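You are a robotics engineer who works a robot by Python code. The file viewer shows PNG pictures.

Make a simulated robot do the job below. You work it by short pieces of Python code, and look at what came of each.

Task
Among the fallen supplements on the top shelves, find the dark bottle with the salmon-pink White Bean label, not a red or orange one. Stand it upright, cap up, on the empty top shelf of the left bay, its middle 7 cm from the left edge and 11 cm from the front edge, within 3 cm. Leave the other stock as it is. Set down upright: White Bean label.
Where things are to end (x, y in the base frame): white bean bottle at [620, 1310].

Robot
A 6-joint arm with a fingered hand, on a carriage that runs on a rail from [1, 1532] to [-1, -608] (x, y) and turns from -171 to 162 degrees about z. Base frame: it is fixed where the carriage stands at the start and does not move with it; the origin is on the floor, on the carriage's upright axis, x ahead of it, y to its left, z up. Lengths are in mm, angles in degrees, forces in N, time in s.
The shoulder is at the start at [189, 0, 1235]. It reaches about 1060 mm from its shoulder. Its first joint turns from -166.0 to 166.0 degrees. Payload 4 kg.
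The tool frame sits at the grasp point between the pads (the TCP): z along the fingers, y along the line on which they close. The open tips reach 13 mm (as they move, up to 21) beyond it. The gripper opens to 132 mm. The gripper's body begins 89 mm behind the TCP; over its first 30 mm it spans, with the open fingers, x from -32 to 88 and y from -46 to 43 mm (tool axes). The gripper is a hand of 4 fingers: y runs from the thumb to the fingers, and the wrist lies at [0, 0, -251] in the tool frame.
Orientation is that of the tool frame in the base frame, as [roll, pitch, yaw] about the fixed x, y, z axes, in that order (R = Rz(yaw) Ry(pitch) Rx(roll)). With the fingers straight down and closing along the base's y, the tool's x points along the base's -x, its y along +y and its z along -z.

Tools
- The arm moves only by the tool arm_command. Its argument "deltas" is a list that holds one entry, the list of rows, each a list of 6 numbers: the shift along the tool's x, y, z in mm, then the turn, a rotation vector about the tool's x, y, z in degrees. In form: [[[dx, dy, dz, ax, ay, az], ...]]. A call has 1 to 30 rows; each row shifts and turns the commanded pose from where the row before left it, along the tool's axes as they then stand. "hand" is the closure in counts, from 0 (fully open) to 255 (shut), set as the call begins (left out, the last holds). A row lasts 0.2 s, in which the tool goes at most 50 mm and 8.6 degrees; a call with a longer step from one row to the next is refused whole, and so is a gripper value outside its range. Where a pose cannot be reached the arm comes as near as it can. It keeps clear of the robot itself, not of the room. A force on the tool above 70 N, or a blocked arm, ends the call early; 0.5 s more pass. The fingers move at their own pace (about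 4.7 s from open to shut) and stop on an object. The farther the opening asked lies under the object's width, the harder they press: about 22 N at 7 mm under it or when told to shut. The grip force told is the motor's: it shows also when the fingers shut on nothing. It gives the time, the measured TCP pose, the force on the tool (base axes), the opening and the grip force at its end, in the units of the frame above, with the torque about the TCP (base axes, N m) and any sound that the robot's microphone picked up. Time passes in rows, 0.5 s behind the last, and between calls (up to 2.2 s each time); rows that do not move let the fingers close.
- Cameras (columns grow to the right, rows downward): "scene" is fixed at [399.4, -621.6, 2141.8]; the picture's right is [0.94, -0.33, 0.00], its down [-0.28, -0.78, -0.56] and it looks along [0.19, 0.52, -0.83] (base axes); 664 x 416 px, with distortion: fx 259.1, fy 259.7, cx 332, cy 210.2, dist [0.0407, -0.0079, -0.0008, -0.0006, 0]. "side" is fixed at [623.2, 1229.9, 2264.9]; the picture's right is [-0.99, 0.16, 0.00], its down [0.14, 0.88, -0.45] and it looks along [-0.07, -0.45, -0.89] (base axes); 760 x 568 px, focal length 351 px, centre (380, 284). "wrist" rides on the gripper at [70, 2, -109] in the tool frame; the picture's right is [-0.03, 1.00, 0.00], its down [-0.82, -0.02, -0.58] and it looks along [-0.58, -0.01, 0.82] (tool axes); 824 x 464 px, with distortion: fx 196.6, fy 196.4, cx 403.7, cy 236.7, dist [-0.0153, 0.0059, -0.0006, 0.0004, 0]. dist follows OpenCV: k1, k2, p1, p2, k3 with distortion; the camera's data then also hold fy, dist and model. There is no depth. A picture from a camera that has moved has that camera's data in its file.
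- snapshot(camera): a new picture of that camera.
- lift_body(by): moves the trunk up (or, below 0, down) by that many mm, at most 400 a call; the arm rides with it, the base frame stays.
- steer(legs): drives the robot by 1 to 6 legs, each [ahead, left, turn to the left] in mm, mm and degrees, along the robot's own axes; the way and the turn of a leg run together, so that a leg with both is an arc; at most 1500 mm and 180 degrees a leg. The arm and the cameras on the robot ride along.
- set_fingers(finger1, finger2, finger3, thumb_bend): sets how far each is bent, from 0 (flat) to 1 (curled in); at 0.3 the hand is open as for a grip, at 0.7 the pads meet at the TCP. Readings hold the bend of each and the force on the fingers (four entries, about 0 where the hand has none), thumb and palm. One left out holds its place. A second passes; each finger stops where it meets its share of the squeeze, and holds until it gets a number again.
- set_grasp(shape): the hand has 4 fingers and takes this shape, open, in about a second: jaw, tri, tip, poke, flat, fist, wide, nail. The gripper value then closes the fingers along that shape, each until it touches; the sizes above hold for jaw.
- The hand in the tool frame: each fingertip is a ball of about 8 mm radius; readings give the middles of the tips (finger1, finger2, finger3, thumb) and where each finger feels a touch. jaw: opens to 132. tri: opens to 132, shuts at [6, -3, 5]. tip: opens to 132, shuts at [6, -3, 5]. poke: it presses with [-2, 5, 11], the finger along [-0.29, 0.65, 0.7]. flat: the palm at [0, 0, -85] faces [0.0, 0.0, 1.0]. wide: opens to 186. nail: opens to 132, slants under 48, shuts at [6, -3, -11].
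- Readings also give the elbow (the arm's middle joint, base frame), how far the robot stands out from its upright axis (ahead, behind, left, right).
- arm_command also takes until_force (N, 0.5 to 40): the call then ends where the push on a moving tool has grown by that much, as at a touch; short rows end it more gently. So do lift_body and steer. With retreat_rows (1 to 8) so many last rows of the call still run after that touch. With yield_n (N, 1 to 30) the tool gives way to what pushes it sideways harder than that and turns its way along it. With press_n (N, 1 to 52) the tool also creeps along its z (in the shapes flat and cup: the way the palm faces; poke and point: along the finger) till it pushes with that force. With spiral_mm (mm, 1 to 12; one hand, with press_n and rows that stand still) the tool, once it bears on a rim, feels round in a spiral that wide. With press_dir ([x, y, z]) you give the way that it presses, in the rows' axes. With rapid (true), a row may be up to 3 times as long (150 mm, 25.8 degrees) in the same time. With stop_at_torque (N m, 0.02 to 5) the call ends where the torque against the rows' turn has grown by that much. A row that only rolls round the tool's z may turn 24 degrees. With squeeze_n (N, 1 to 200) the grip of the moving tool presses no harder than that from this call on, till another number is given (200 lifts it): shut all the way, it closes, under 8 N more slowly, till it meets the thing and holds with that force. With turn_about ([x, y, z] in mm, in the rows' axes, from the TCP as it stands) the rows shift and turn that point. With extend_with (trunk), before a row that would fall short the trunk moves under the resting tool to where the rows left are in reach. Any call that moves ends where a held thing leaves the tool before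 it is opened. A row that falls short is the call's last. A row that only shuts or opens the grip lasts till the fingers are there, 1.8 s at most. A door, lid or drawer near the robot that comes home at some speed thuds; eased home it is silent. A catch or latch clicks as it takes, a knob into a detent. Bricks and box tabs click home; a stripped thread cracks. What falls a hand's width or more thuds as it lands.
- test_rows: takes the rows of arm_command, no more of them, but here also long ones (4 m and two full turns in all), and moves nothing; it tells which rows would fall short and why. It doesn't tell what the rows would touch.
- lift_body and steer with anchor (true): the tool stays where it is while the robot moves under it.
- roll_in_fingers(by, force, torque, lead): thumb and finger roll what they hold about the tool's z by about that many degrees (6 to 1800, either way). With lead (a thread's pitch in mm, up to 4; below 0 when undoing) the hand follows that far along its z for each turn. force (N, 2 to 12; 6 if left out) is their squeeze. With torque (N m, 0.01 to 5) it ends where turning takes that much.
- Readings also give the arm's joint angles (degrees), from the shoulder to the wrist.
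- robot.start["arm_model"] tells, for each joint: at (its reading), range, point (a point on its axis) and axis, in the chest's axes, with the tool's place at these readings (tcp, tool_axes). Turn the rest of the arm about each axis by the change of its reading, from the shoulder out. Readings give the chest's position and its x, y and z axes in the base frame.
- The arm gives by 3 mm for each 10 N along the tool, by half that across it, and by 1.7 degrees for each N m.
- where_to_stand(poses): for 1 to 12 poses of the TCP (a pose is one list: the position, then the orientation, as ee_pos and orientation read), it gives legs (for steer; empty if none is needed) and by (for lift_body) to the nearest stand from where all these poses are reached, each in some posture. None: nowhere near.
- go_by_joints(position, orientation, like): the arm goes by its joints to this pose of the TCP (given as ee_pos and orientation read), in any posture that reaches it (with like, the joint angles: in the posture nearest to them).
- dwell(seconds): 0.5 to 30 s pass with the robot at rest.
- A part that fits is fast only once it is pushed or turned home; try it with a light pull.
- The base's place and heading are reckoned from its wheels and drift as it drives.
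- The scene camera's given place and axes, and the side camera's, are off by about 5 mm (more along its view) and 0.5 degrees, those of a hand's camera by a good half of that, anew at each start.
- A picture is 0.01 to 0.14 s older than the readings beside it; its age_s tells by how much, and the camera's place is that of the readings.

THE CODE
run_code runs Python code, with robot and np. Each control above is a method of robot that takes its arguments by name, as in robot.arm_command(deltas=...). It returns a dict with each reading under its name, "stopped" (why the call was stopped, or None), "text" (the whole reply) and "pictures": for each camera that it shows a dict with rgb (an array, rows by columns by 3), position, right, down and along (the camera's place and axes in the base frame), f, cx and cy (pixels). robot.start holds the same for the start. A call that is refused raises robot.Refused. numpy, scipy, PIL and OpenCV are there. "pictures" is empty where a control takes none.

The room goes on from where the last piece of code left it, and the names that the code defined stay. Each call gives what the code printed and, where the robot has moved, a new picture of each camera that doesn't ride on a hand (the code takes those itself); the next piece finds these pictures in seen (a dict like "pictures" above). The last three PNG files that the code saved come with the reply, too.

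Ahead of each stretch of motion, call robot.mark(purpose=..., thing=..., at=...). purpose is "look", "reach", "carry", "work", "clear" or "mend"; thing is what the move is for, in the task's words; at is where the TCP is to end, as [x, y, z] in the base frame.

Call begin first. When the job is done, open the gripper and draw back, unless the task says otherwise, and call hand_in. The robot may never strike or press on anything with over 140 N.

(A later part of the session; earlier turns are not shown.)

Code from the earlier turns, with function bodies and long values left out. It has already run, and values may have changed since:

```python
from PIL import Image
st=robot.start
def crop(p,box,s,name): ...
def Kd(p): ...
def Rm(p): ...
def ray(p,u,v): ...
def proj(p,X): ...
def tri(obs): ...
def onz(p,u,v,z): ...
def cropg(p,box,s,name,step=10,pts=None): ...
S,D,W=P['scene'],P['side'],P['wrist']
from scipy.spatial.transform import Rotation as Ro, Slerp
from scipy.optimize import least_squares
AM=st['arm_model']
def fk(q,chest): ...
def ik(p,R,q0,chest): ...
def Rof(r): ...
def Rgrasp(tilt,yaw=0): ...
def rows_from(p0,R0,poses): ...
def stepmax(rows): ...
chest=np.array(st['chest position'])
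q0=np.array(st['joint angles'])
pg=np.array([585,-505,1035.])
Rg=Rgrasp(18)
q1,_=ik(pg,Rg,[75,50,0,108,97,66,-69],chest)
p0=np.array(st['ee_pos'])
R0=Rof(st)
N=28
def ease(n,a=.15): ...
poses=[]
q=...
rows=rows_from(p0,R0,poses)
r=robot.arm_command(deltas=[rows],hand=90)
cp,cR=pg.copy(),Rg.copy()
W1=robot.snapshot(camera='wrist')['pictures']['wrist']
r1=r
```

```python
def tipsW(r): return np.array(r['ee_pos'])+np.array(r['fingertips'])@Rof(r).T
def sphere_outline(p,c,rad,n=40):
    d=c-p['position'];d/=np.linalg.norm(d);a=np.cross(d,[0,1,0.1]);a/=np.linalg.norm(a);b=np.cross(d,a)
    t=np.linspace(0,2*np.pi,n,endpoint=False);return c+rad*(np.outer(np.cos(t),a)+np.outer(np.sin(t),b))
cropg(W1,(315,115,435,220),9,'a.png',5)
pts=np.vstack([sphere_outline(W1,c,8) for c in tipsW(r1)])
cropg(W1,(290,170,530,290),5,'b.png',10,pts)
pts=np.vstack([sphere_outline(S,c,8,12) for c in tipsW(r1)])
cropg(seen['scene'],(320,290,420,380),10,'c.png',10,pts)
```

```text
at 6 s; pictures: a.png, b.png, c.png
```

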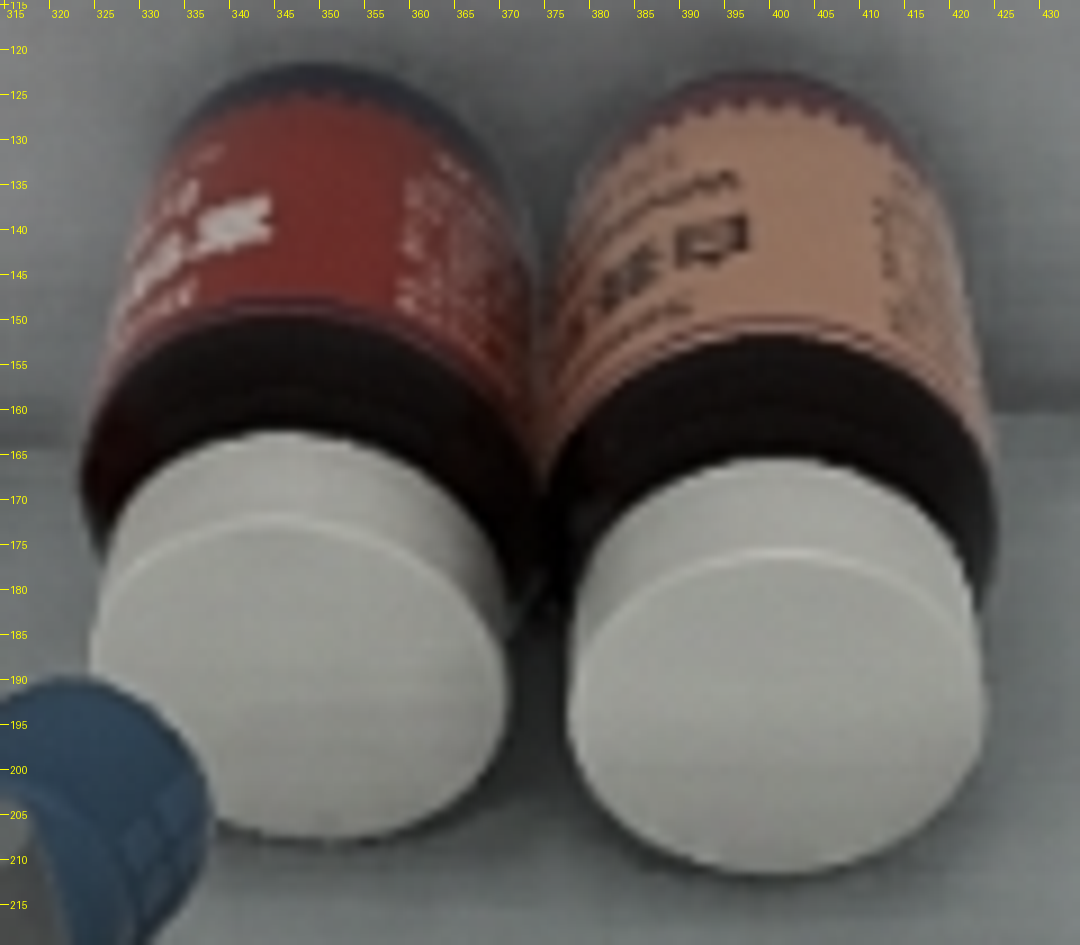

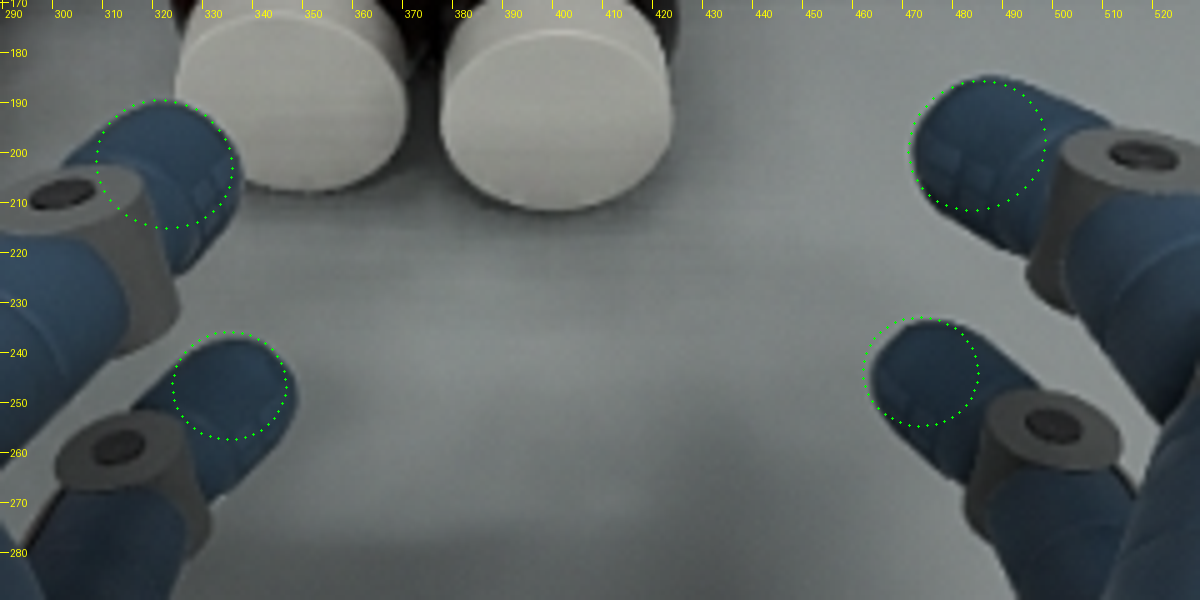

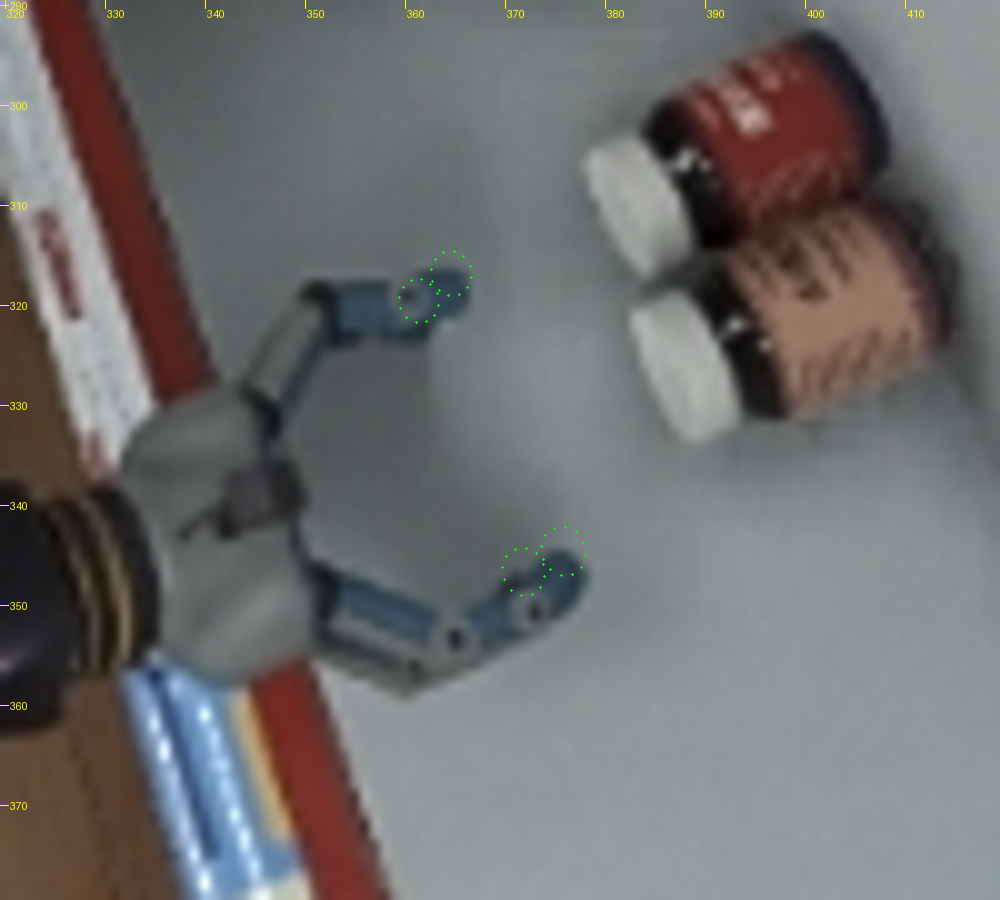

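```python
def unc(box,s,pts): return np.array([[x/s+box[0]-.5,y/s+box[1]-.5] for x,y in pts])
b1=(315,115)
T_face=unc(b1,9,[(780,551),(680,570),(600,630),(568,705),(600,800),(680,857),(780,875),(880,855),(960,790),(988,700),(950,620),(880,572)])
T_capback=unc(b1,9,[(780,457),(700,470),(630,515),(860,472),(930,520)])
T_shoulder=unc(b1,9,[(780,334),(690,348),(600,410),(870,352),(950,415)])
T_base=unc(b1,9,[(760,70),(680,85),(840,86)])
R_face=unc(b1,9,[(280,515),(190,535),(115,590),(91,650),(240,828),(330,840),(430,812),(495,750),(509,685),(470,595),(390,538)])
R_capback=unc(b1,9,[(290,431),(200,452),(135,505),(380,450),(450,510)])
b0=(350,295)
T_face0=unc(b0,14,[(320,137),(240,160),(185,215),(167,280),(200,345),(270,372),(350,350),(410,290),(425,230),(395,165)])
R_face0=unc(b0,14,[(615,158),(530,190),(477,290),(520,365),(590,387),(670,358),(722,270),(690,190)])
def circ(c,yaw,d,rad,n=200):
    a=np.array([np.cos(yaw),np.sin(yaw),0]);b=np.array([-np.sin(yaw),np.cos(yaw),0])
    t=np.linspace(0,2*np.pi,n,endpoint=False)
    return np.array(c)+a*d+rad*(np.outer(np.cos(t),b)+np.outer(np.sin(t),[0,0,1]))
def dcurve(p,C,uv,off):
    Q=proj(p,C)+off;out=[]
    for x in uv:
        i=np.argmin(((Q-x)**2).sum(1));t=Q[(i+1)%len(Q)]-Q[i-1];t/=np.linalg.norm(t)
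        out.append(t[0]*(x-Q[i])[1]-t[1]*(x-Q[i])[0])
    return np.array(out)
ow=np.array([1.2,.5]);os_=np.array([0,2.0])
def res(x):
    c=x[:3];yaw=x[3];rc,hc=x[4:6];c2=np.r_[x[6:8],x[2]];yaw2=x[8]
    o=[dcurve(W1,circ(c,yaw,0,rc),T_face,ow),dcurve(W1,circ(c,yaw,hc,rc),T_capback,ow),
       dcurve(W1,circ(c2,yaw2,0,rc),R_face,ow),dcurve(W1,circ(c2,yaw2,hc,rc),R_capback,ow),
       .5*dcurve(W,circ(c,yaw,0,rc),T_face0,ow),.5*dcurve(W,circ(c2,yaw2,0,rc),R_face0,ow),
       3*(proj(S,circ(c,yaw,hc/2,0,1))[0]+os_-[388.0,326.2]),3*(proj(S,circ(c2,yaw2,hc/2,0,1))[0]+os_-[383.3,310.1]),
       dcurve(W1,circ(c,yaw,x[10],x[9]),T_shoulder,ow),dcurve(W1,circ(c,yaw,x[11],x[9]),T_base,ow)]
    return np.concatenate(o)
s=least_squares(res,[690,-503,980,0,27,18,697,-440,0,31,35,110],x_scale=[1,1,1,.01,1,1,1,1,.01,1,1,1],diff_step=1e-4)
print(s.x,np.degrees(s.x[[3,8]]),np.sqrt((s.fun**2).mean()));print(s.fun)
for z in (940,945,950,955): print(z,onz(W1,430-1.2,160-.5,z),onz(W1,317-1.2,164-.5,z),onz(W,415-1.2,325,z), onz(W1,200-1.2,378-.5,z),onz(W,400,258.5,z))
```

```text
[ 679.11 -500.09  982.12    0.03   26.76   18.02  688.21 -437.43    0.13   30.29   40.98  117.71] [1.48 7.39] 0.3985597950324696
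[ 0.05 -0.11 -0.08 -0.32 -0.26 -0.27 -0.28 -0.39 -0.03 -0.06  0.22  0.27 -0.43 -0.4   0.08 -0.33  0.12 -0.22  0.17  0.04 -0.12 -0.24 -0.16  0.29  0.36  0.3
 -0.03 -0.18 -0.2   0.35  0.66 -0.15  1.24  0.41  0.46  0.34 -0.05 -0.51 -0.78 -0.68 -0.44 -0.16  0.24  0.43  0.5   0.2  -0.21 -0.57 -0.59 -0.23  0.4  -0.36
 -1.09 -0.74 -0.85  0.06 -0.01  0.02 -0.11  0.06  0.2  -0.28  0.06]
940 [ 817.  -548.6  940. ] [ 814.4 -349.9  940. ] [ 830.3 -366.9  940. ] [ 507.9 -331.5  940. ] [ 514.8 -404.2  940. ]
945 [ 809.  -547.5  945. ] [ 806.4 -353.9  945. ] [ 821.8 -367.1  945. ] [ 507.8 -335.9  945. ] [ 510.3 -404.   945. ]
950 [ 801.  -546.5  950. ] [ 798.5 -357.9  950. ] [ 813.3 -367.4  950. ] [ 507.7 -340.4  950. ] [ 505.9 -403.8  950. ]
955 [ 793.  -545.4  955. ] [ 790.6 -361.9  955. ] [ 804.8 -367.6  955. ] [ 507.6 -344.9  955. ] [ 501.5 -403.5  955. ]
at 6 s; pictures: none, as the robot has not moved
```

```python
def line(p1,R1,n,a=.25):
    sl=Slerp([0,1],Ro.from_matrix([cR,R1]))
    return [(cp+(np.array(p1)-cp)*s,sl(min(s,1)).as_matrix()) for s in ease(n,a)]
def go(poses,**kw):
    global cp,cR
    rows=rows_from(cp,cR,poses);print('step',stepmax(rows))
    r=robot.arm_command(deltas=[rows],**kw)
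    if r['stopped']: cp,cR=np.array(r['ee_pos']),Rof(r)
    else: cp,cR=poses[-1][0].copy(),poses[-1][1].copy()
    print(r['stopped']);print(r['text']);return r
robot.mark(purpose="reach",thing="white bean bottle",at=[652,-504,997])
r2=go(line([652,-503.7,997],Rgrasp(15),6),hand=152)
W2=robot.snapshot(camera='wrist')['pictures']['wrist']
S2=robot.snapshot(camera='scene')['pictures']['scene'];D2=robot.snapshot(camera='side')['pictures']['side']
x=s.x
mod=np.vstack([circ(x[:3],x[3],0,x[4],60),circ(x[:3],x[3],x[5],x[4],60),circ(np.r_[x[6:8],x[2]],x[8],0,x[4],60)])
cropg(W2,(280,120,500,280),6,'a.png',10,np.vstack([mod]+[sphere_outline(W2,c,8) for c in tipsW(r2)]))
cropg(S2,(350,290,420,360),14,'b.png',5,np.vstack([sphere_outline(S2,c,8,16) for c in tipsW(r2)]+[mod[::3]]))
cropg(D2,(285,80,355,140),14,'c.png',5,np.vstack([sphere_outline(D2,c,8,16) for c in tipsW(r2)]+[mod[::3]]))
```

```text
step (np.float64(16.5), np.float64(0.64))
None
t: 7.8
ee_pos: [652.1, -502.7, 995.6]
orientation: [-179.8, -74.8, 0.1]
contact_force: [-0.5, 0.3, 0.2]
wrist_torque: [0.01, 0.0, 0.03]
finger_gap: 52.9
finger_force: 0.1
shape: jaw
bend: [0.54, 0.54, 0.54, 0.54]
finger forces: [0.0, 0.0, 0.0, 0.0, 0.0, 0.0]
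fingertips: [[17.8, 33.9, 6.5], [-17.8, 34.0, 4.9], [-18.0, -34.7, 5.4], [18.6, -35.4, 4.5]]
joint angles: [66.3, 61.1, 0.0, 100.2, 107.6, 68.3, -71.4]
elbow: [344.3, -356.9, 1404.5]
joints allow a turn about the tool's z of: [240.0, -100.0]
trunk travel left (down, up): [-549.0, 79.0]
robot x, y, heading: [-4.1, 0.2, 0.1]
stands out: [676.0, 300.0, 1762.0, 838.0]
chest position: [189.4, 0.9, 1235.3]
chest axes: [[1.0, 0.0, 0.0], [0.0, 1.0, 0.0], [0.0, 0.0, 1.0]]
at 8 s; pictures: scene, side, a.png, b.png, c.png
```

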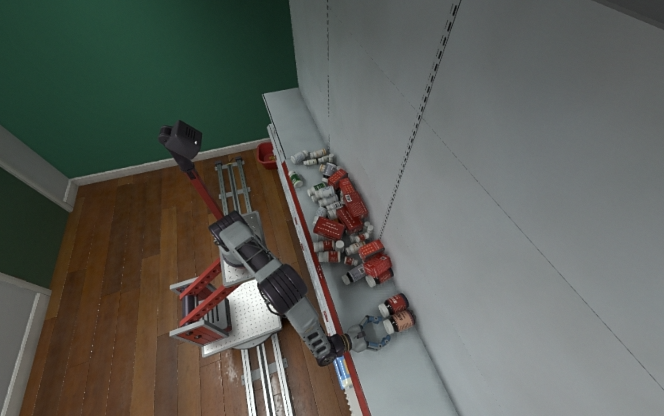

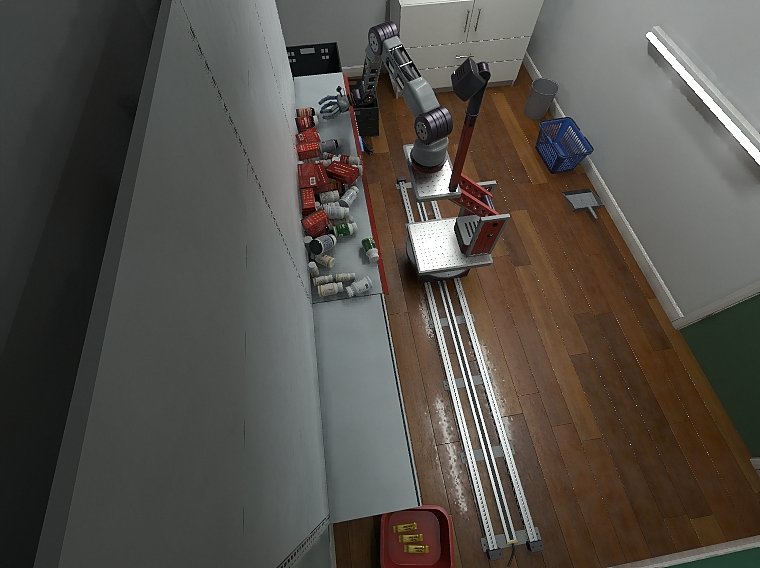

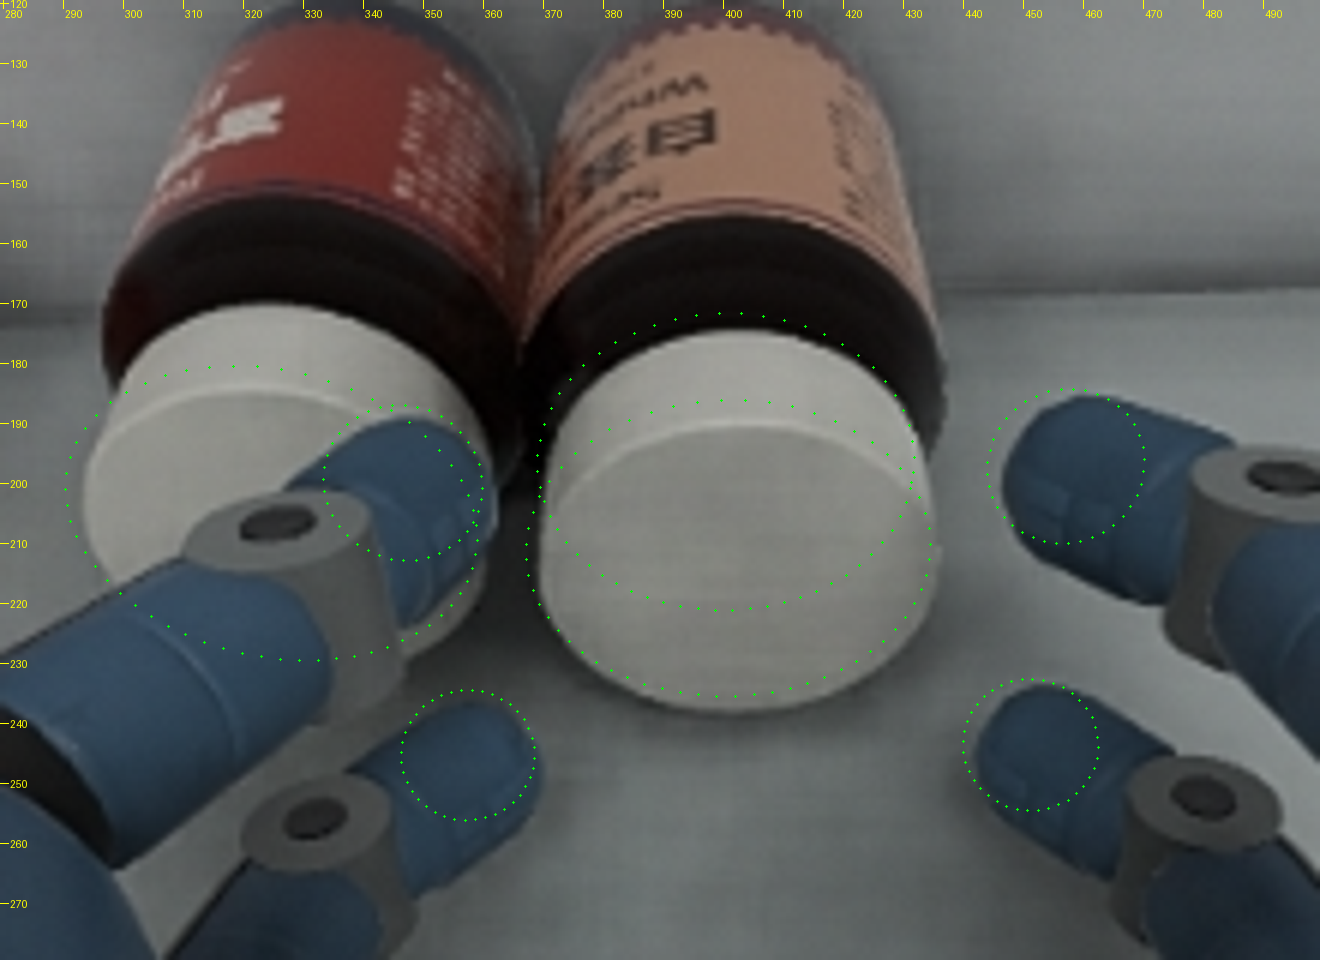

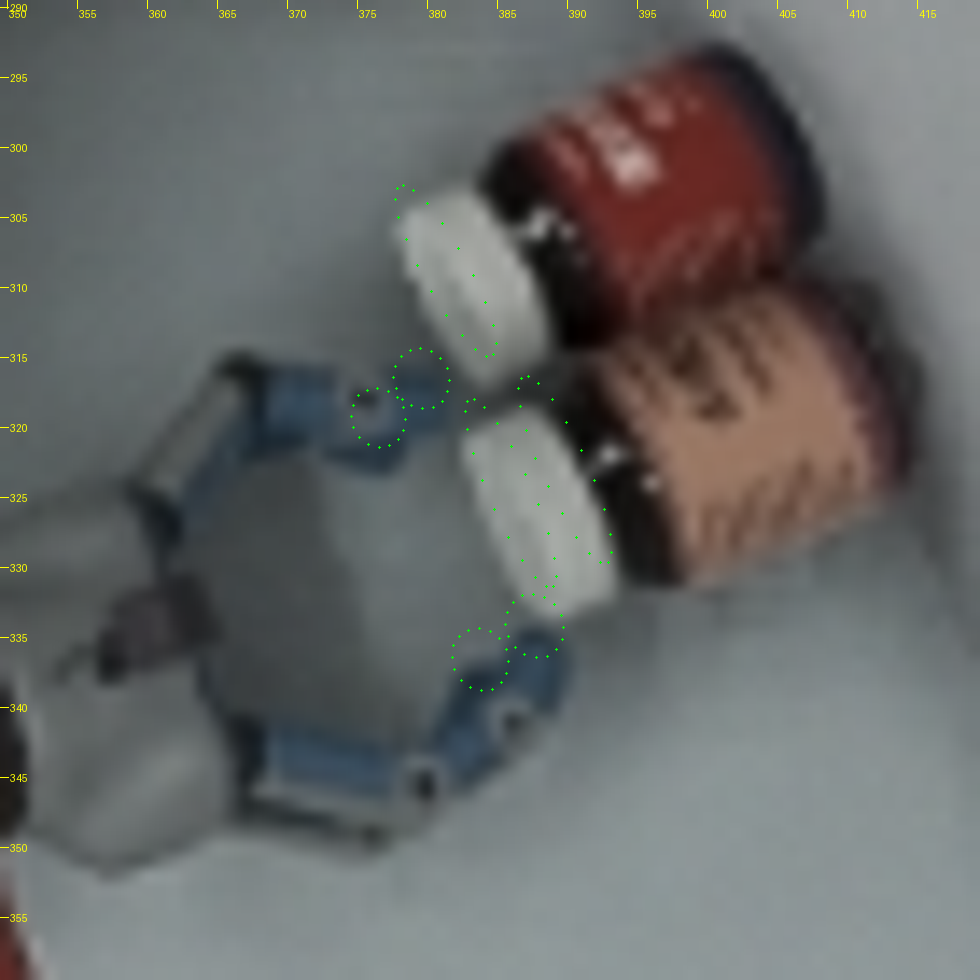

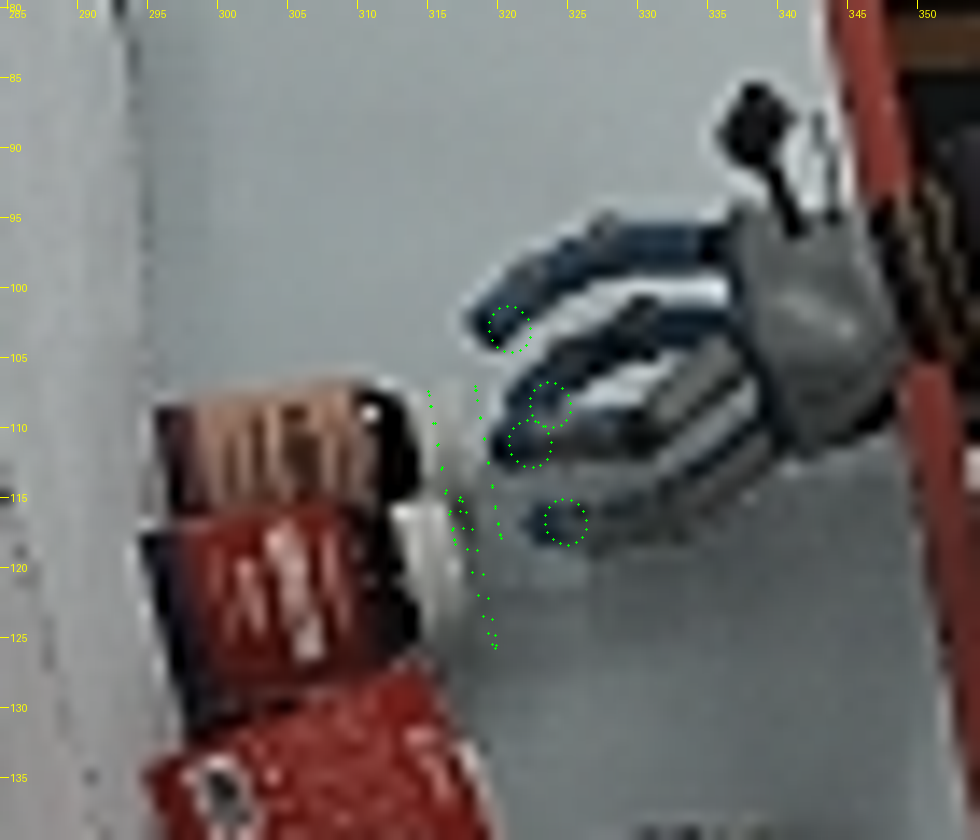

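```python
b2=(280,120)
T_face2=unc(b2,6,[(740,420),(650,435),(580,480),(539,565),(560,635),(630,692),(740,714),(840,692),(915,630),(941,555),(905,485),(830,436)])
T_cb2=unc(b2,6,[(738,328),(660,342),(590,390),(820,345),(885,395)])
T_sh2=unc(b2,6,[(738,214),(650,230),(570,290),(830,233),(900,290)])
R_face2=unc(b2,6,[(260,386),(170,402),(105,445),(84,505),(105,570),(330,396),(425,640),(480,585)])
R_cb2=unc(b2,6,[(270,303),(190,320),(130,375),(360,322),(440,380)])
ow2=np.array([2.2,1.3]);os_=np.array([0,2.3])
def res2(x):
    c=x[:3];yaw=x[3];rc,hc=x[4:6];c2=np.r_[x[6:8],x[2]];yaw2=x[8]
    x1=x[:12].copy();x1[:3]+=x[12:15];x1[6:8]+=x[12:14]
    o=[res(x1),x[12:15]/.7,
       dcurve(W2,circ(c,yaw,0,rc),T_face2,ow2),dcurve(W2,circ(c,yaw,hc,rc),T_cb2,ow2),dcurve(W2,circ(c,yaw,x[10],x[9]),T_sh2,ow2),
       dcurve(W2,circ(c2,yaw2,0,rc),R_face2,ow2),dcurve(W2,circ(c2,yaw2,hc,rc),R_cb2,ow2)]
    return np.concatenate(o)
s2=least_squares(res2,np.r_[s.x,.1,.1,.1],x_scale=[1,1,1,.01,1,1,1,1,.01,1,1,1,1,1,1],diff_step=1e-4)
print(s2.x,np.degrees(s2.x[[3,8]]),np.sqrt((s2.fun**2).mean()))
print(tipsW(r2))
for z in (940,945,950): print(z,onz(W2,445-2.2,168.3-1.3,z),onz(W1,430-1.2,160-.5,z),onz(S,421,339-2.3,z),onz(D,295+1.5,104,z))
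for Wp,rr in((W,st),(W1,r1),(W2,r2)): print(Rof(rr).T@(Wp['position']-rr['ee_pos']),Rof(rr).T@Wp['along']*100)
```

```text
[ 679.23 -499.63  980.39    0.03   26.65   18.52  688.57 -436.84    0.14   30.51   41.25  118.3     0.47   -0.23    1.02] [1.45 7.84] 0.43024195875097043
[[ 663.21 -536.56 1011.04]
 [ 652.34 -536.68  977.11]
 [ 652.41 -467.98  976.85]
 [ 661.14 -467.27 1012.4 ]]
940 [ 816.4 -556.7  940. ] [ 817.  -548.6  940. ] [ 806.5 -584.9  940. ] [ 804.5 -651.   940. ]
945 [ 808.1 -555.   945. ] [ 809.  -547.5  945. ] [ 804.8 -585.   945. ] [ 803.8 -643.9  945. ]
950 [ 799.9 -553.2  950. ] [ 801.  -546.5  950. ] [ 803.1 -585.2  950. ] [ 803.1 -636.8  950. ]
[  69.39    3.72 -108.7 ] [-57.66  -1.48  81.7 ]
[  70.88    1.74 -109.22] [-57.65  -1.49  81.69]
[  70.      1.27 -109.28] [-57.7   -1.26  81.66]
at 8 s; pictures: none, as the robot has not moved
```

```python
dl=np.array([32.2,-0.3,-13.6])
poses=[(cp+np.array([dl[0]*u,dl[1]*u,dl[2]*(1-(1-u)**1.7)]),cR) for u in np.minimum(ease(6,.25),1)]
robot.mark(purpose="reach",thing="white bean bottle",at=[float(v) for v in (cp+dl).round()])
r3=go(poses,until_force=5)
W3=robot.snapshot(camera='wrist')['pictures']['wrist']
S3=robot.snapshot(camera='scene')['pictures']['scene'];D3=robot.snapshot(camera='side')['pictures']['side']
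print(tipsW(r3))
cropg(W3,(260,110,520,300),5,'a.png',10)
cropg(S3,(350,290,420,360),12,'b.png',5)
cropg(D3,(285,80,355,140),12,'c.png',5)
```

```text
step (np.float64(8.1), np.float64(0.0))
None
t: 9.9
ee_pos: [684.7, -503.9, 982.7]
orientation: [-179.9, -74.8, 0.2]
contact_force: [0.0, -0.5, 0.6]
wrist_torque: [-0.02, -0.02, 0.03]
finger_gap: 52.9
finger_force: 0.0
shape: jaw
bend: [0.54, 0.54, 0.54, 0.54]
finger forces: [0.1, 0.0, 0.0, 0.1, 0.1, 0.0]
fingertips: [[17.8, 33.9, 6.5], [-17.8, 34.0, 4.9], [-18.0, -34.7, 5.4], [18.6, -35.4, 4.5]]
joint angles: [63.4, 63.6, 0.0, 96.3, 110.0, 66.9, -70.5]
elbow: [368.2, -356.0, 1388.6]
joints allow a turn about the tool's z of: [240.0, -100.0]
trunk travel left (down, up): [-549.0, 79.0]
robot x, y, heading: [-4.1, 0.2, 0.1]
stands out: [707.0, 300.0, 1762.0, 838.0]
chest position: [189.4, 0.9, 1235.3]
chest axes: [[1.0, 0.0, 0.0], [0.0, 1.0, 0.0], [0.0, 0.0, 1.0]]
[[ 695.81 -537.75  998.16]
 [ 684.94 -537.89  964.22]
 [ 685.01 -469.19  963.93]
 [ 693.74 -468.46  999.49]]
at 10 s; pictures: scene, side, a.png, b.png, c.png
```

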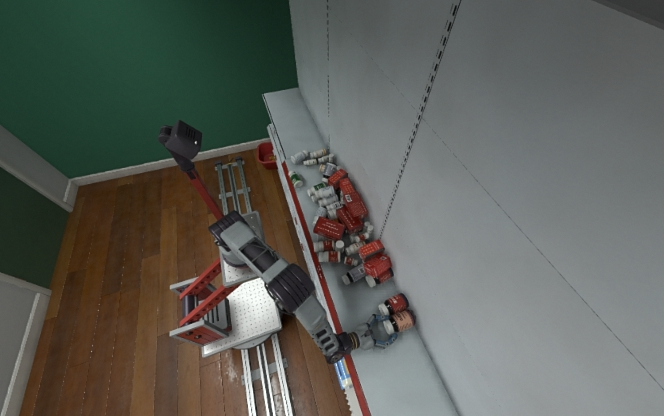

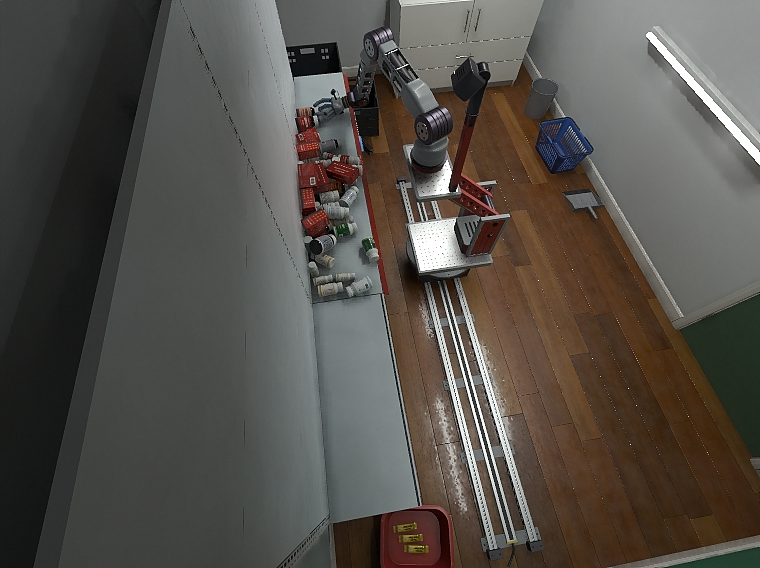

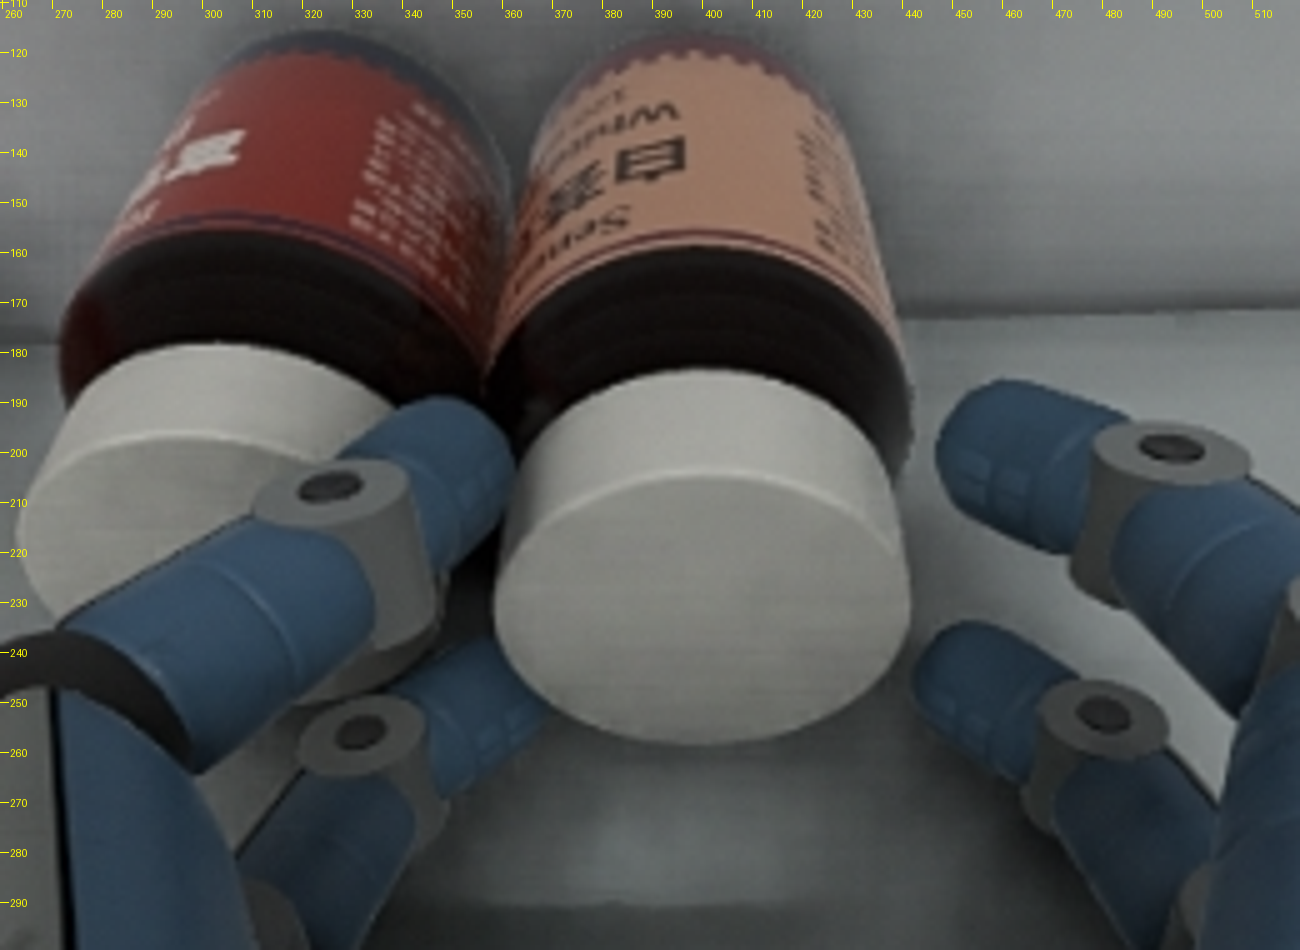

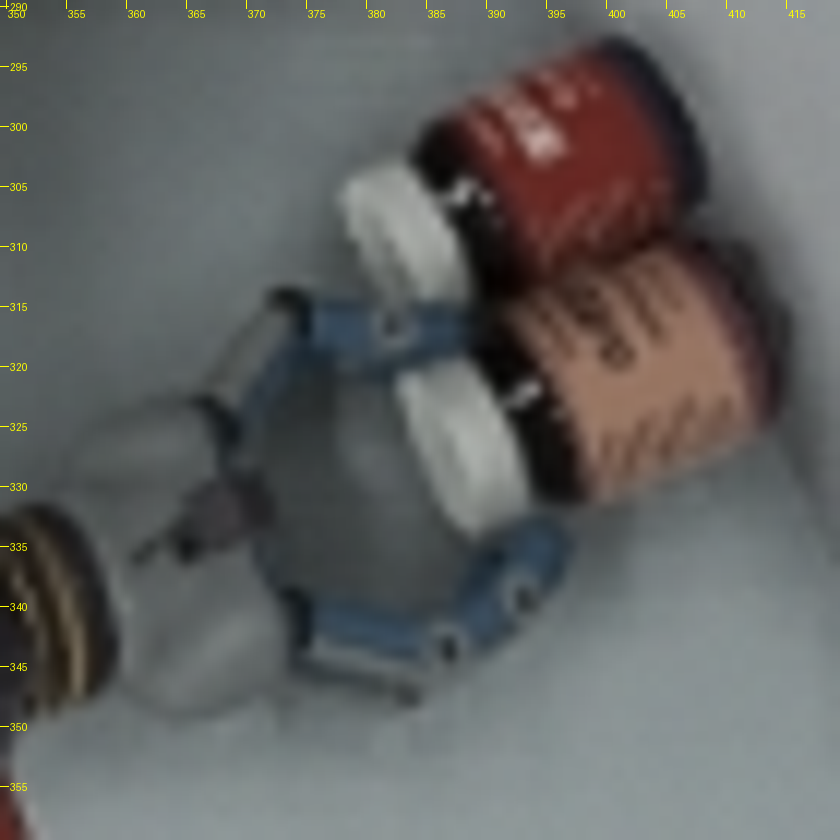

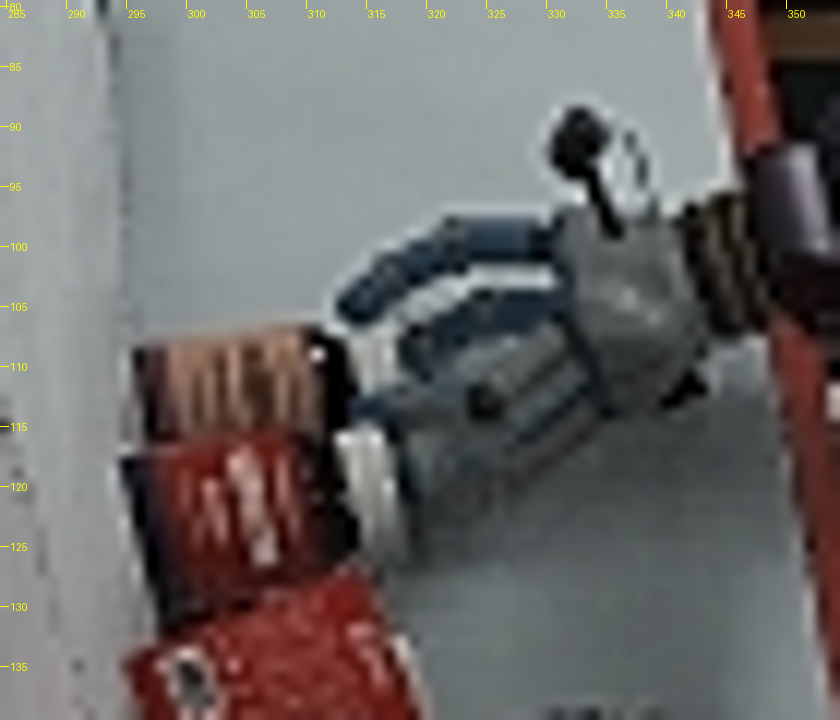

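```python
b3=(260,110)
F3=unc(b3,5,[(700,472),(600,490),(530,535),(494,605),(520,680),(600,728),(700,745),(800,728),(880,672),(911,598),(870,525),(800,487)])
B3=unc(b3,5,[(700,368),(620,383),(550,425),(790,385),(860,440)])
def fitcap(Wp,F,B,off,x0):
    f=lambda x:np.r_[dcurve(Wp,circ(x[:3],x[3],0,26.65),F,off),dcurve(Wp,circ(x[:3],x[3],18.5,26.65),B,off)]
    return least_squares(f,x0,x_scale=[1,1,1,.01],diff_step=1e-4).x
c3=fitcap(W3,F3,B3,ow2,s2.x[:4]);print(c3)
tw=tipsW(r3);print(tw-c3[:3])
if (tw[:,0]-c3[0]).min()>2.5 and (tw[:,0]-c3[0]).max()<18.5:
    robot.mark(purpose="reach",thing="white bean bottle",at=[float(v) for v in cp.round()])
    r4=go([(cp,cR)]*2,hand=255)
    W4=robot.snapshot(camera='wrist')['pictures']['wrist']
    S4=robot.snapshot(camera='scene')['pictures']['scene']
    cropg(W4,(260,110,520,300),5,'a.png',10)
    cropg(S4,(350,290,420,360),12,'b.png',5)
```

```text
[ 680.53 -500.23  981.65    0.04]
[[ 15.28 -37.52  16.51]
 [  4.41 -37.66 -17.43]
 [  4.48  31.04 -17.72]
 [ 13.21  31.77  17.83]]
step (np.float64(0.0), np.float64(0.0))
None
t: 11.4
ee_pos: [684.8, -503.9, 982.7]
orientation: [179.9, -75.0, 0.1]
contact_force: [-0.1, -0.3, 0.1]
mean force: [0.0, 0.0, -0.15]
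wrist_torque: [0.01, -0.07, 0.03]
finger_gap: 37.9
finger_force: 15.5
shape: jaw
bend: [0.59, 0.6, 0.59, 0.58]
finger forces: [14.4, 13.5, 12.4, 0.0, 14.7, 0.0]
fingertips: [[18.6, 27.4, 5.6], [-17.4, 24.7, 5.6], [-17.2, -25.3, 5.3], [19.0, -28.0, 5.1]]
touch: [[15.9, 22.0, 5.4], [-16.2, 20.6, 3.9], [-15.5, -21.6, 3.7], [17.1, -22.9, 6.3]]
joint angles: [63.4, 63.7, 0.0, 96.3, 110.0, 67.1, -70.5]
elbow: [368.0, -355.6, 1386.3]
joints allow a turn about the tool's z of: [240.0, -100.0]
trunk travel left (down, up): [-549.0, 79.0]
robot x, y, heading: [-4.1, 0.2, 0.1]
stands out: [707.0, 300.0, 1762.0, 838.0]
chest position: [189.4, 0.9, 1235.3]
chest axes: [[1.0, 0.0, 0.0], [0.0, 1.0, 0.0], [0.0, 0.0, 1.0]]
at 11 s; pictures: scene, side, a.png, b.png
```

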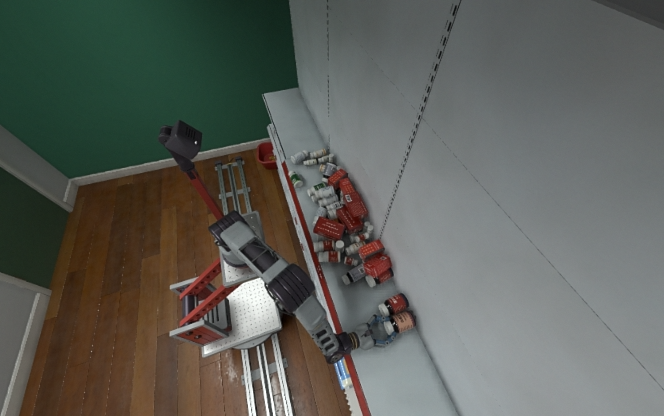

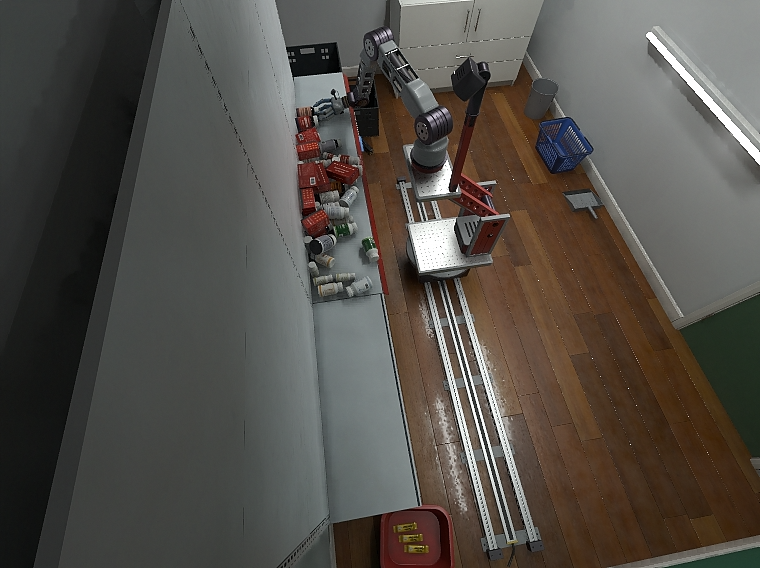

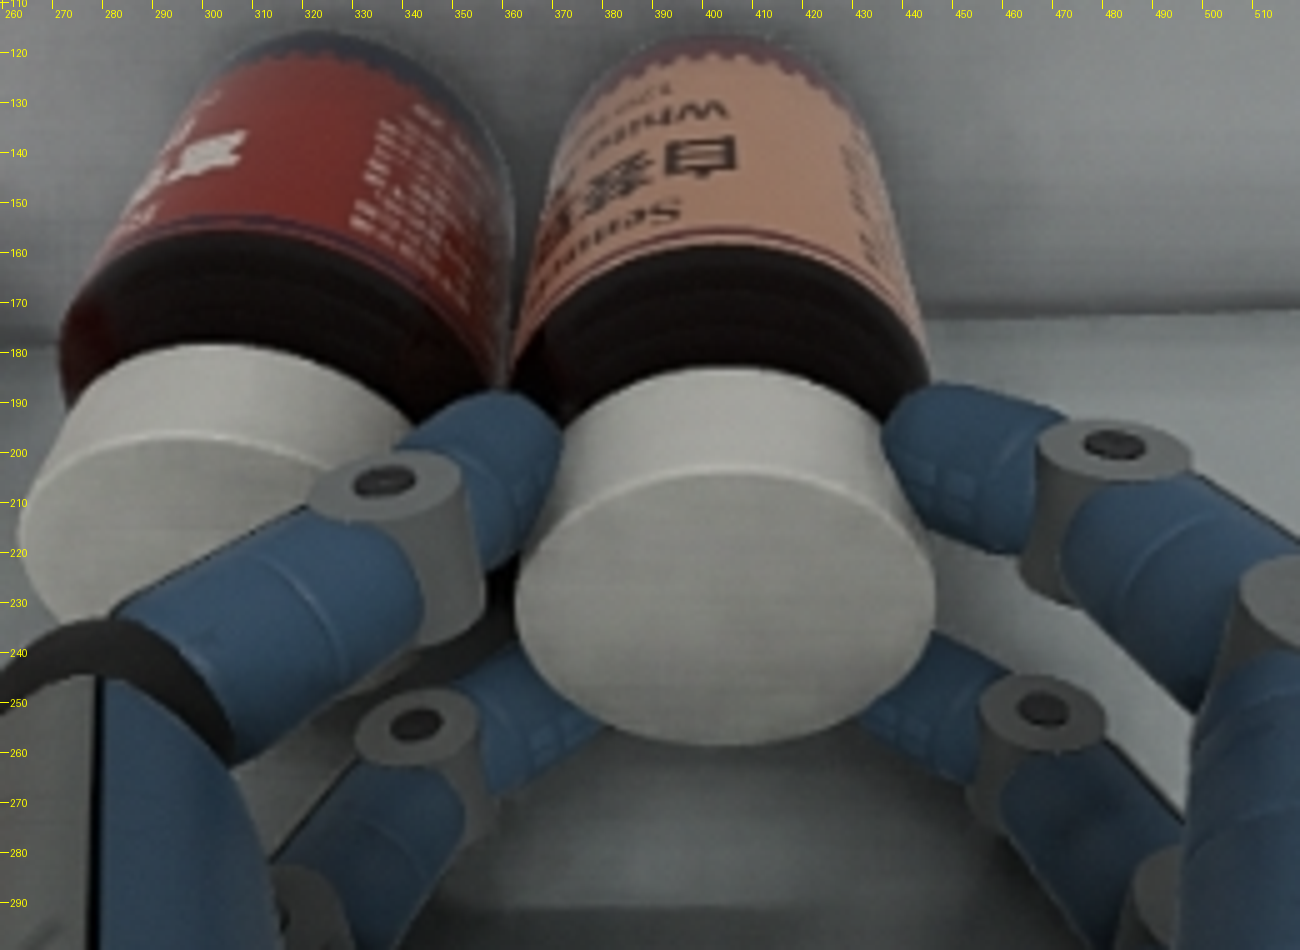

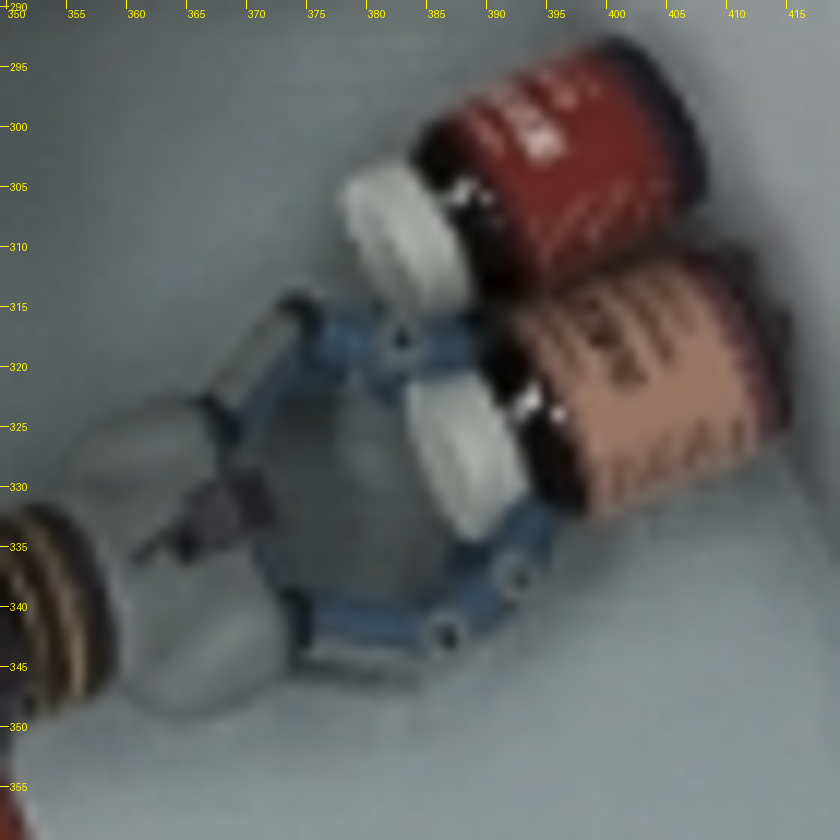

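```python
print('basket',onz(D,454,512,120),onz(D,454,512,0),'rail end',onz(D,512,545,20),'base plate',onz(D,408,223,350),onz(D,419,273,350),onz(D,493,264,350))
cropg(S,(280,140,400,290),7,'a.png',10)
cropg(D,(285,125,395,305),6,'b.png',10)
Image.fromarray(W4['rgb']).save('c.png')
```

```text
basket [ 283.  1518.3  120. ] [ 264.  1534.4    0. ] rail end [   5.5 1720.8   20. ] base plate [ 209.9 -152.6  350. ] [216.8 233.8 350. ] [-257.3  244.8  350. ]
at 11 s; pictures: a.png, b.png, c.png
```

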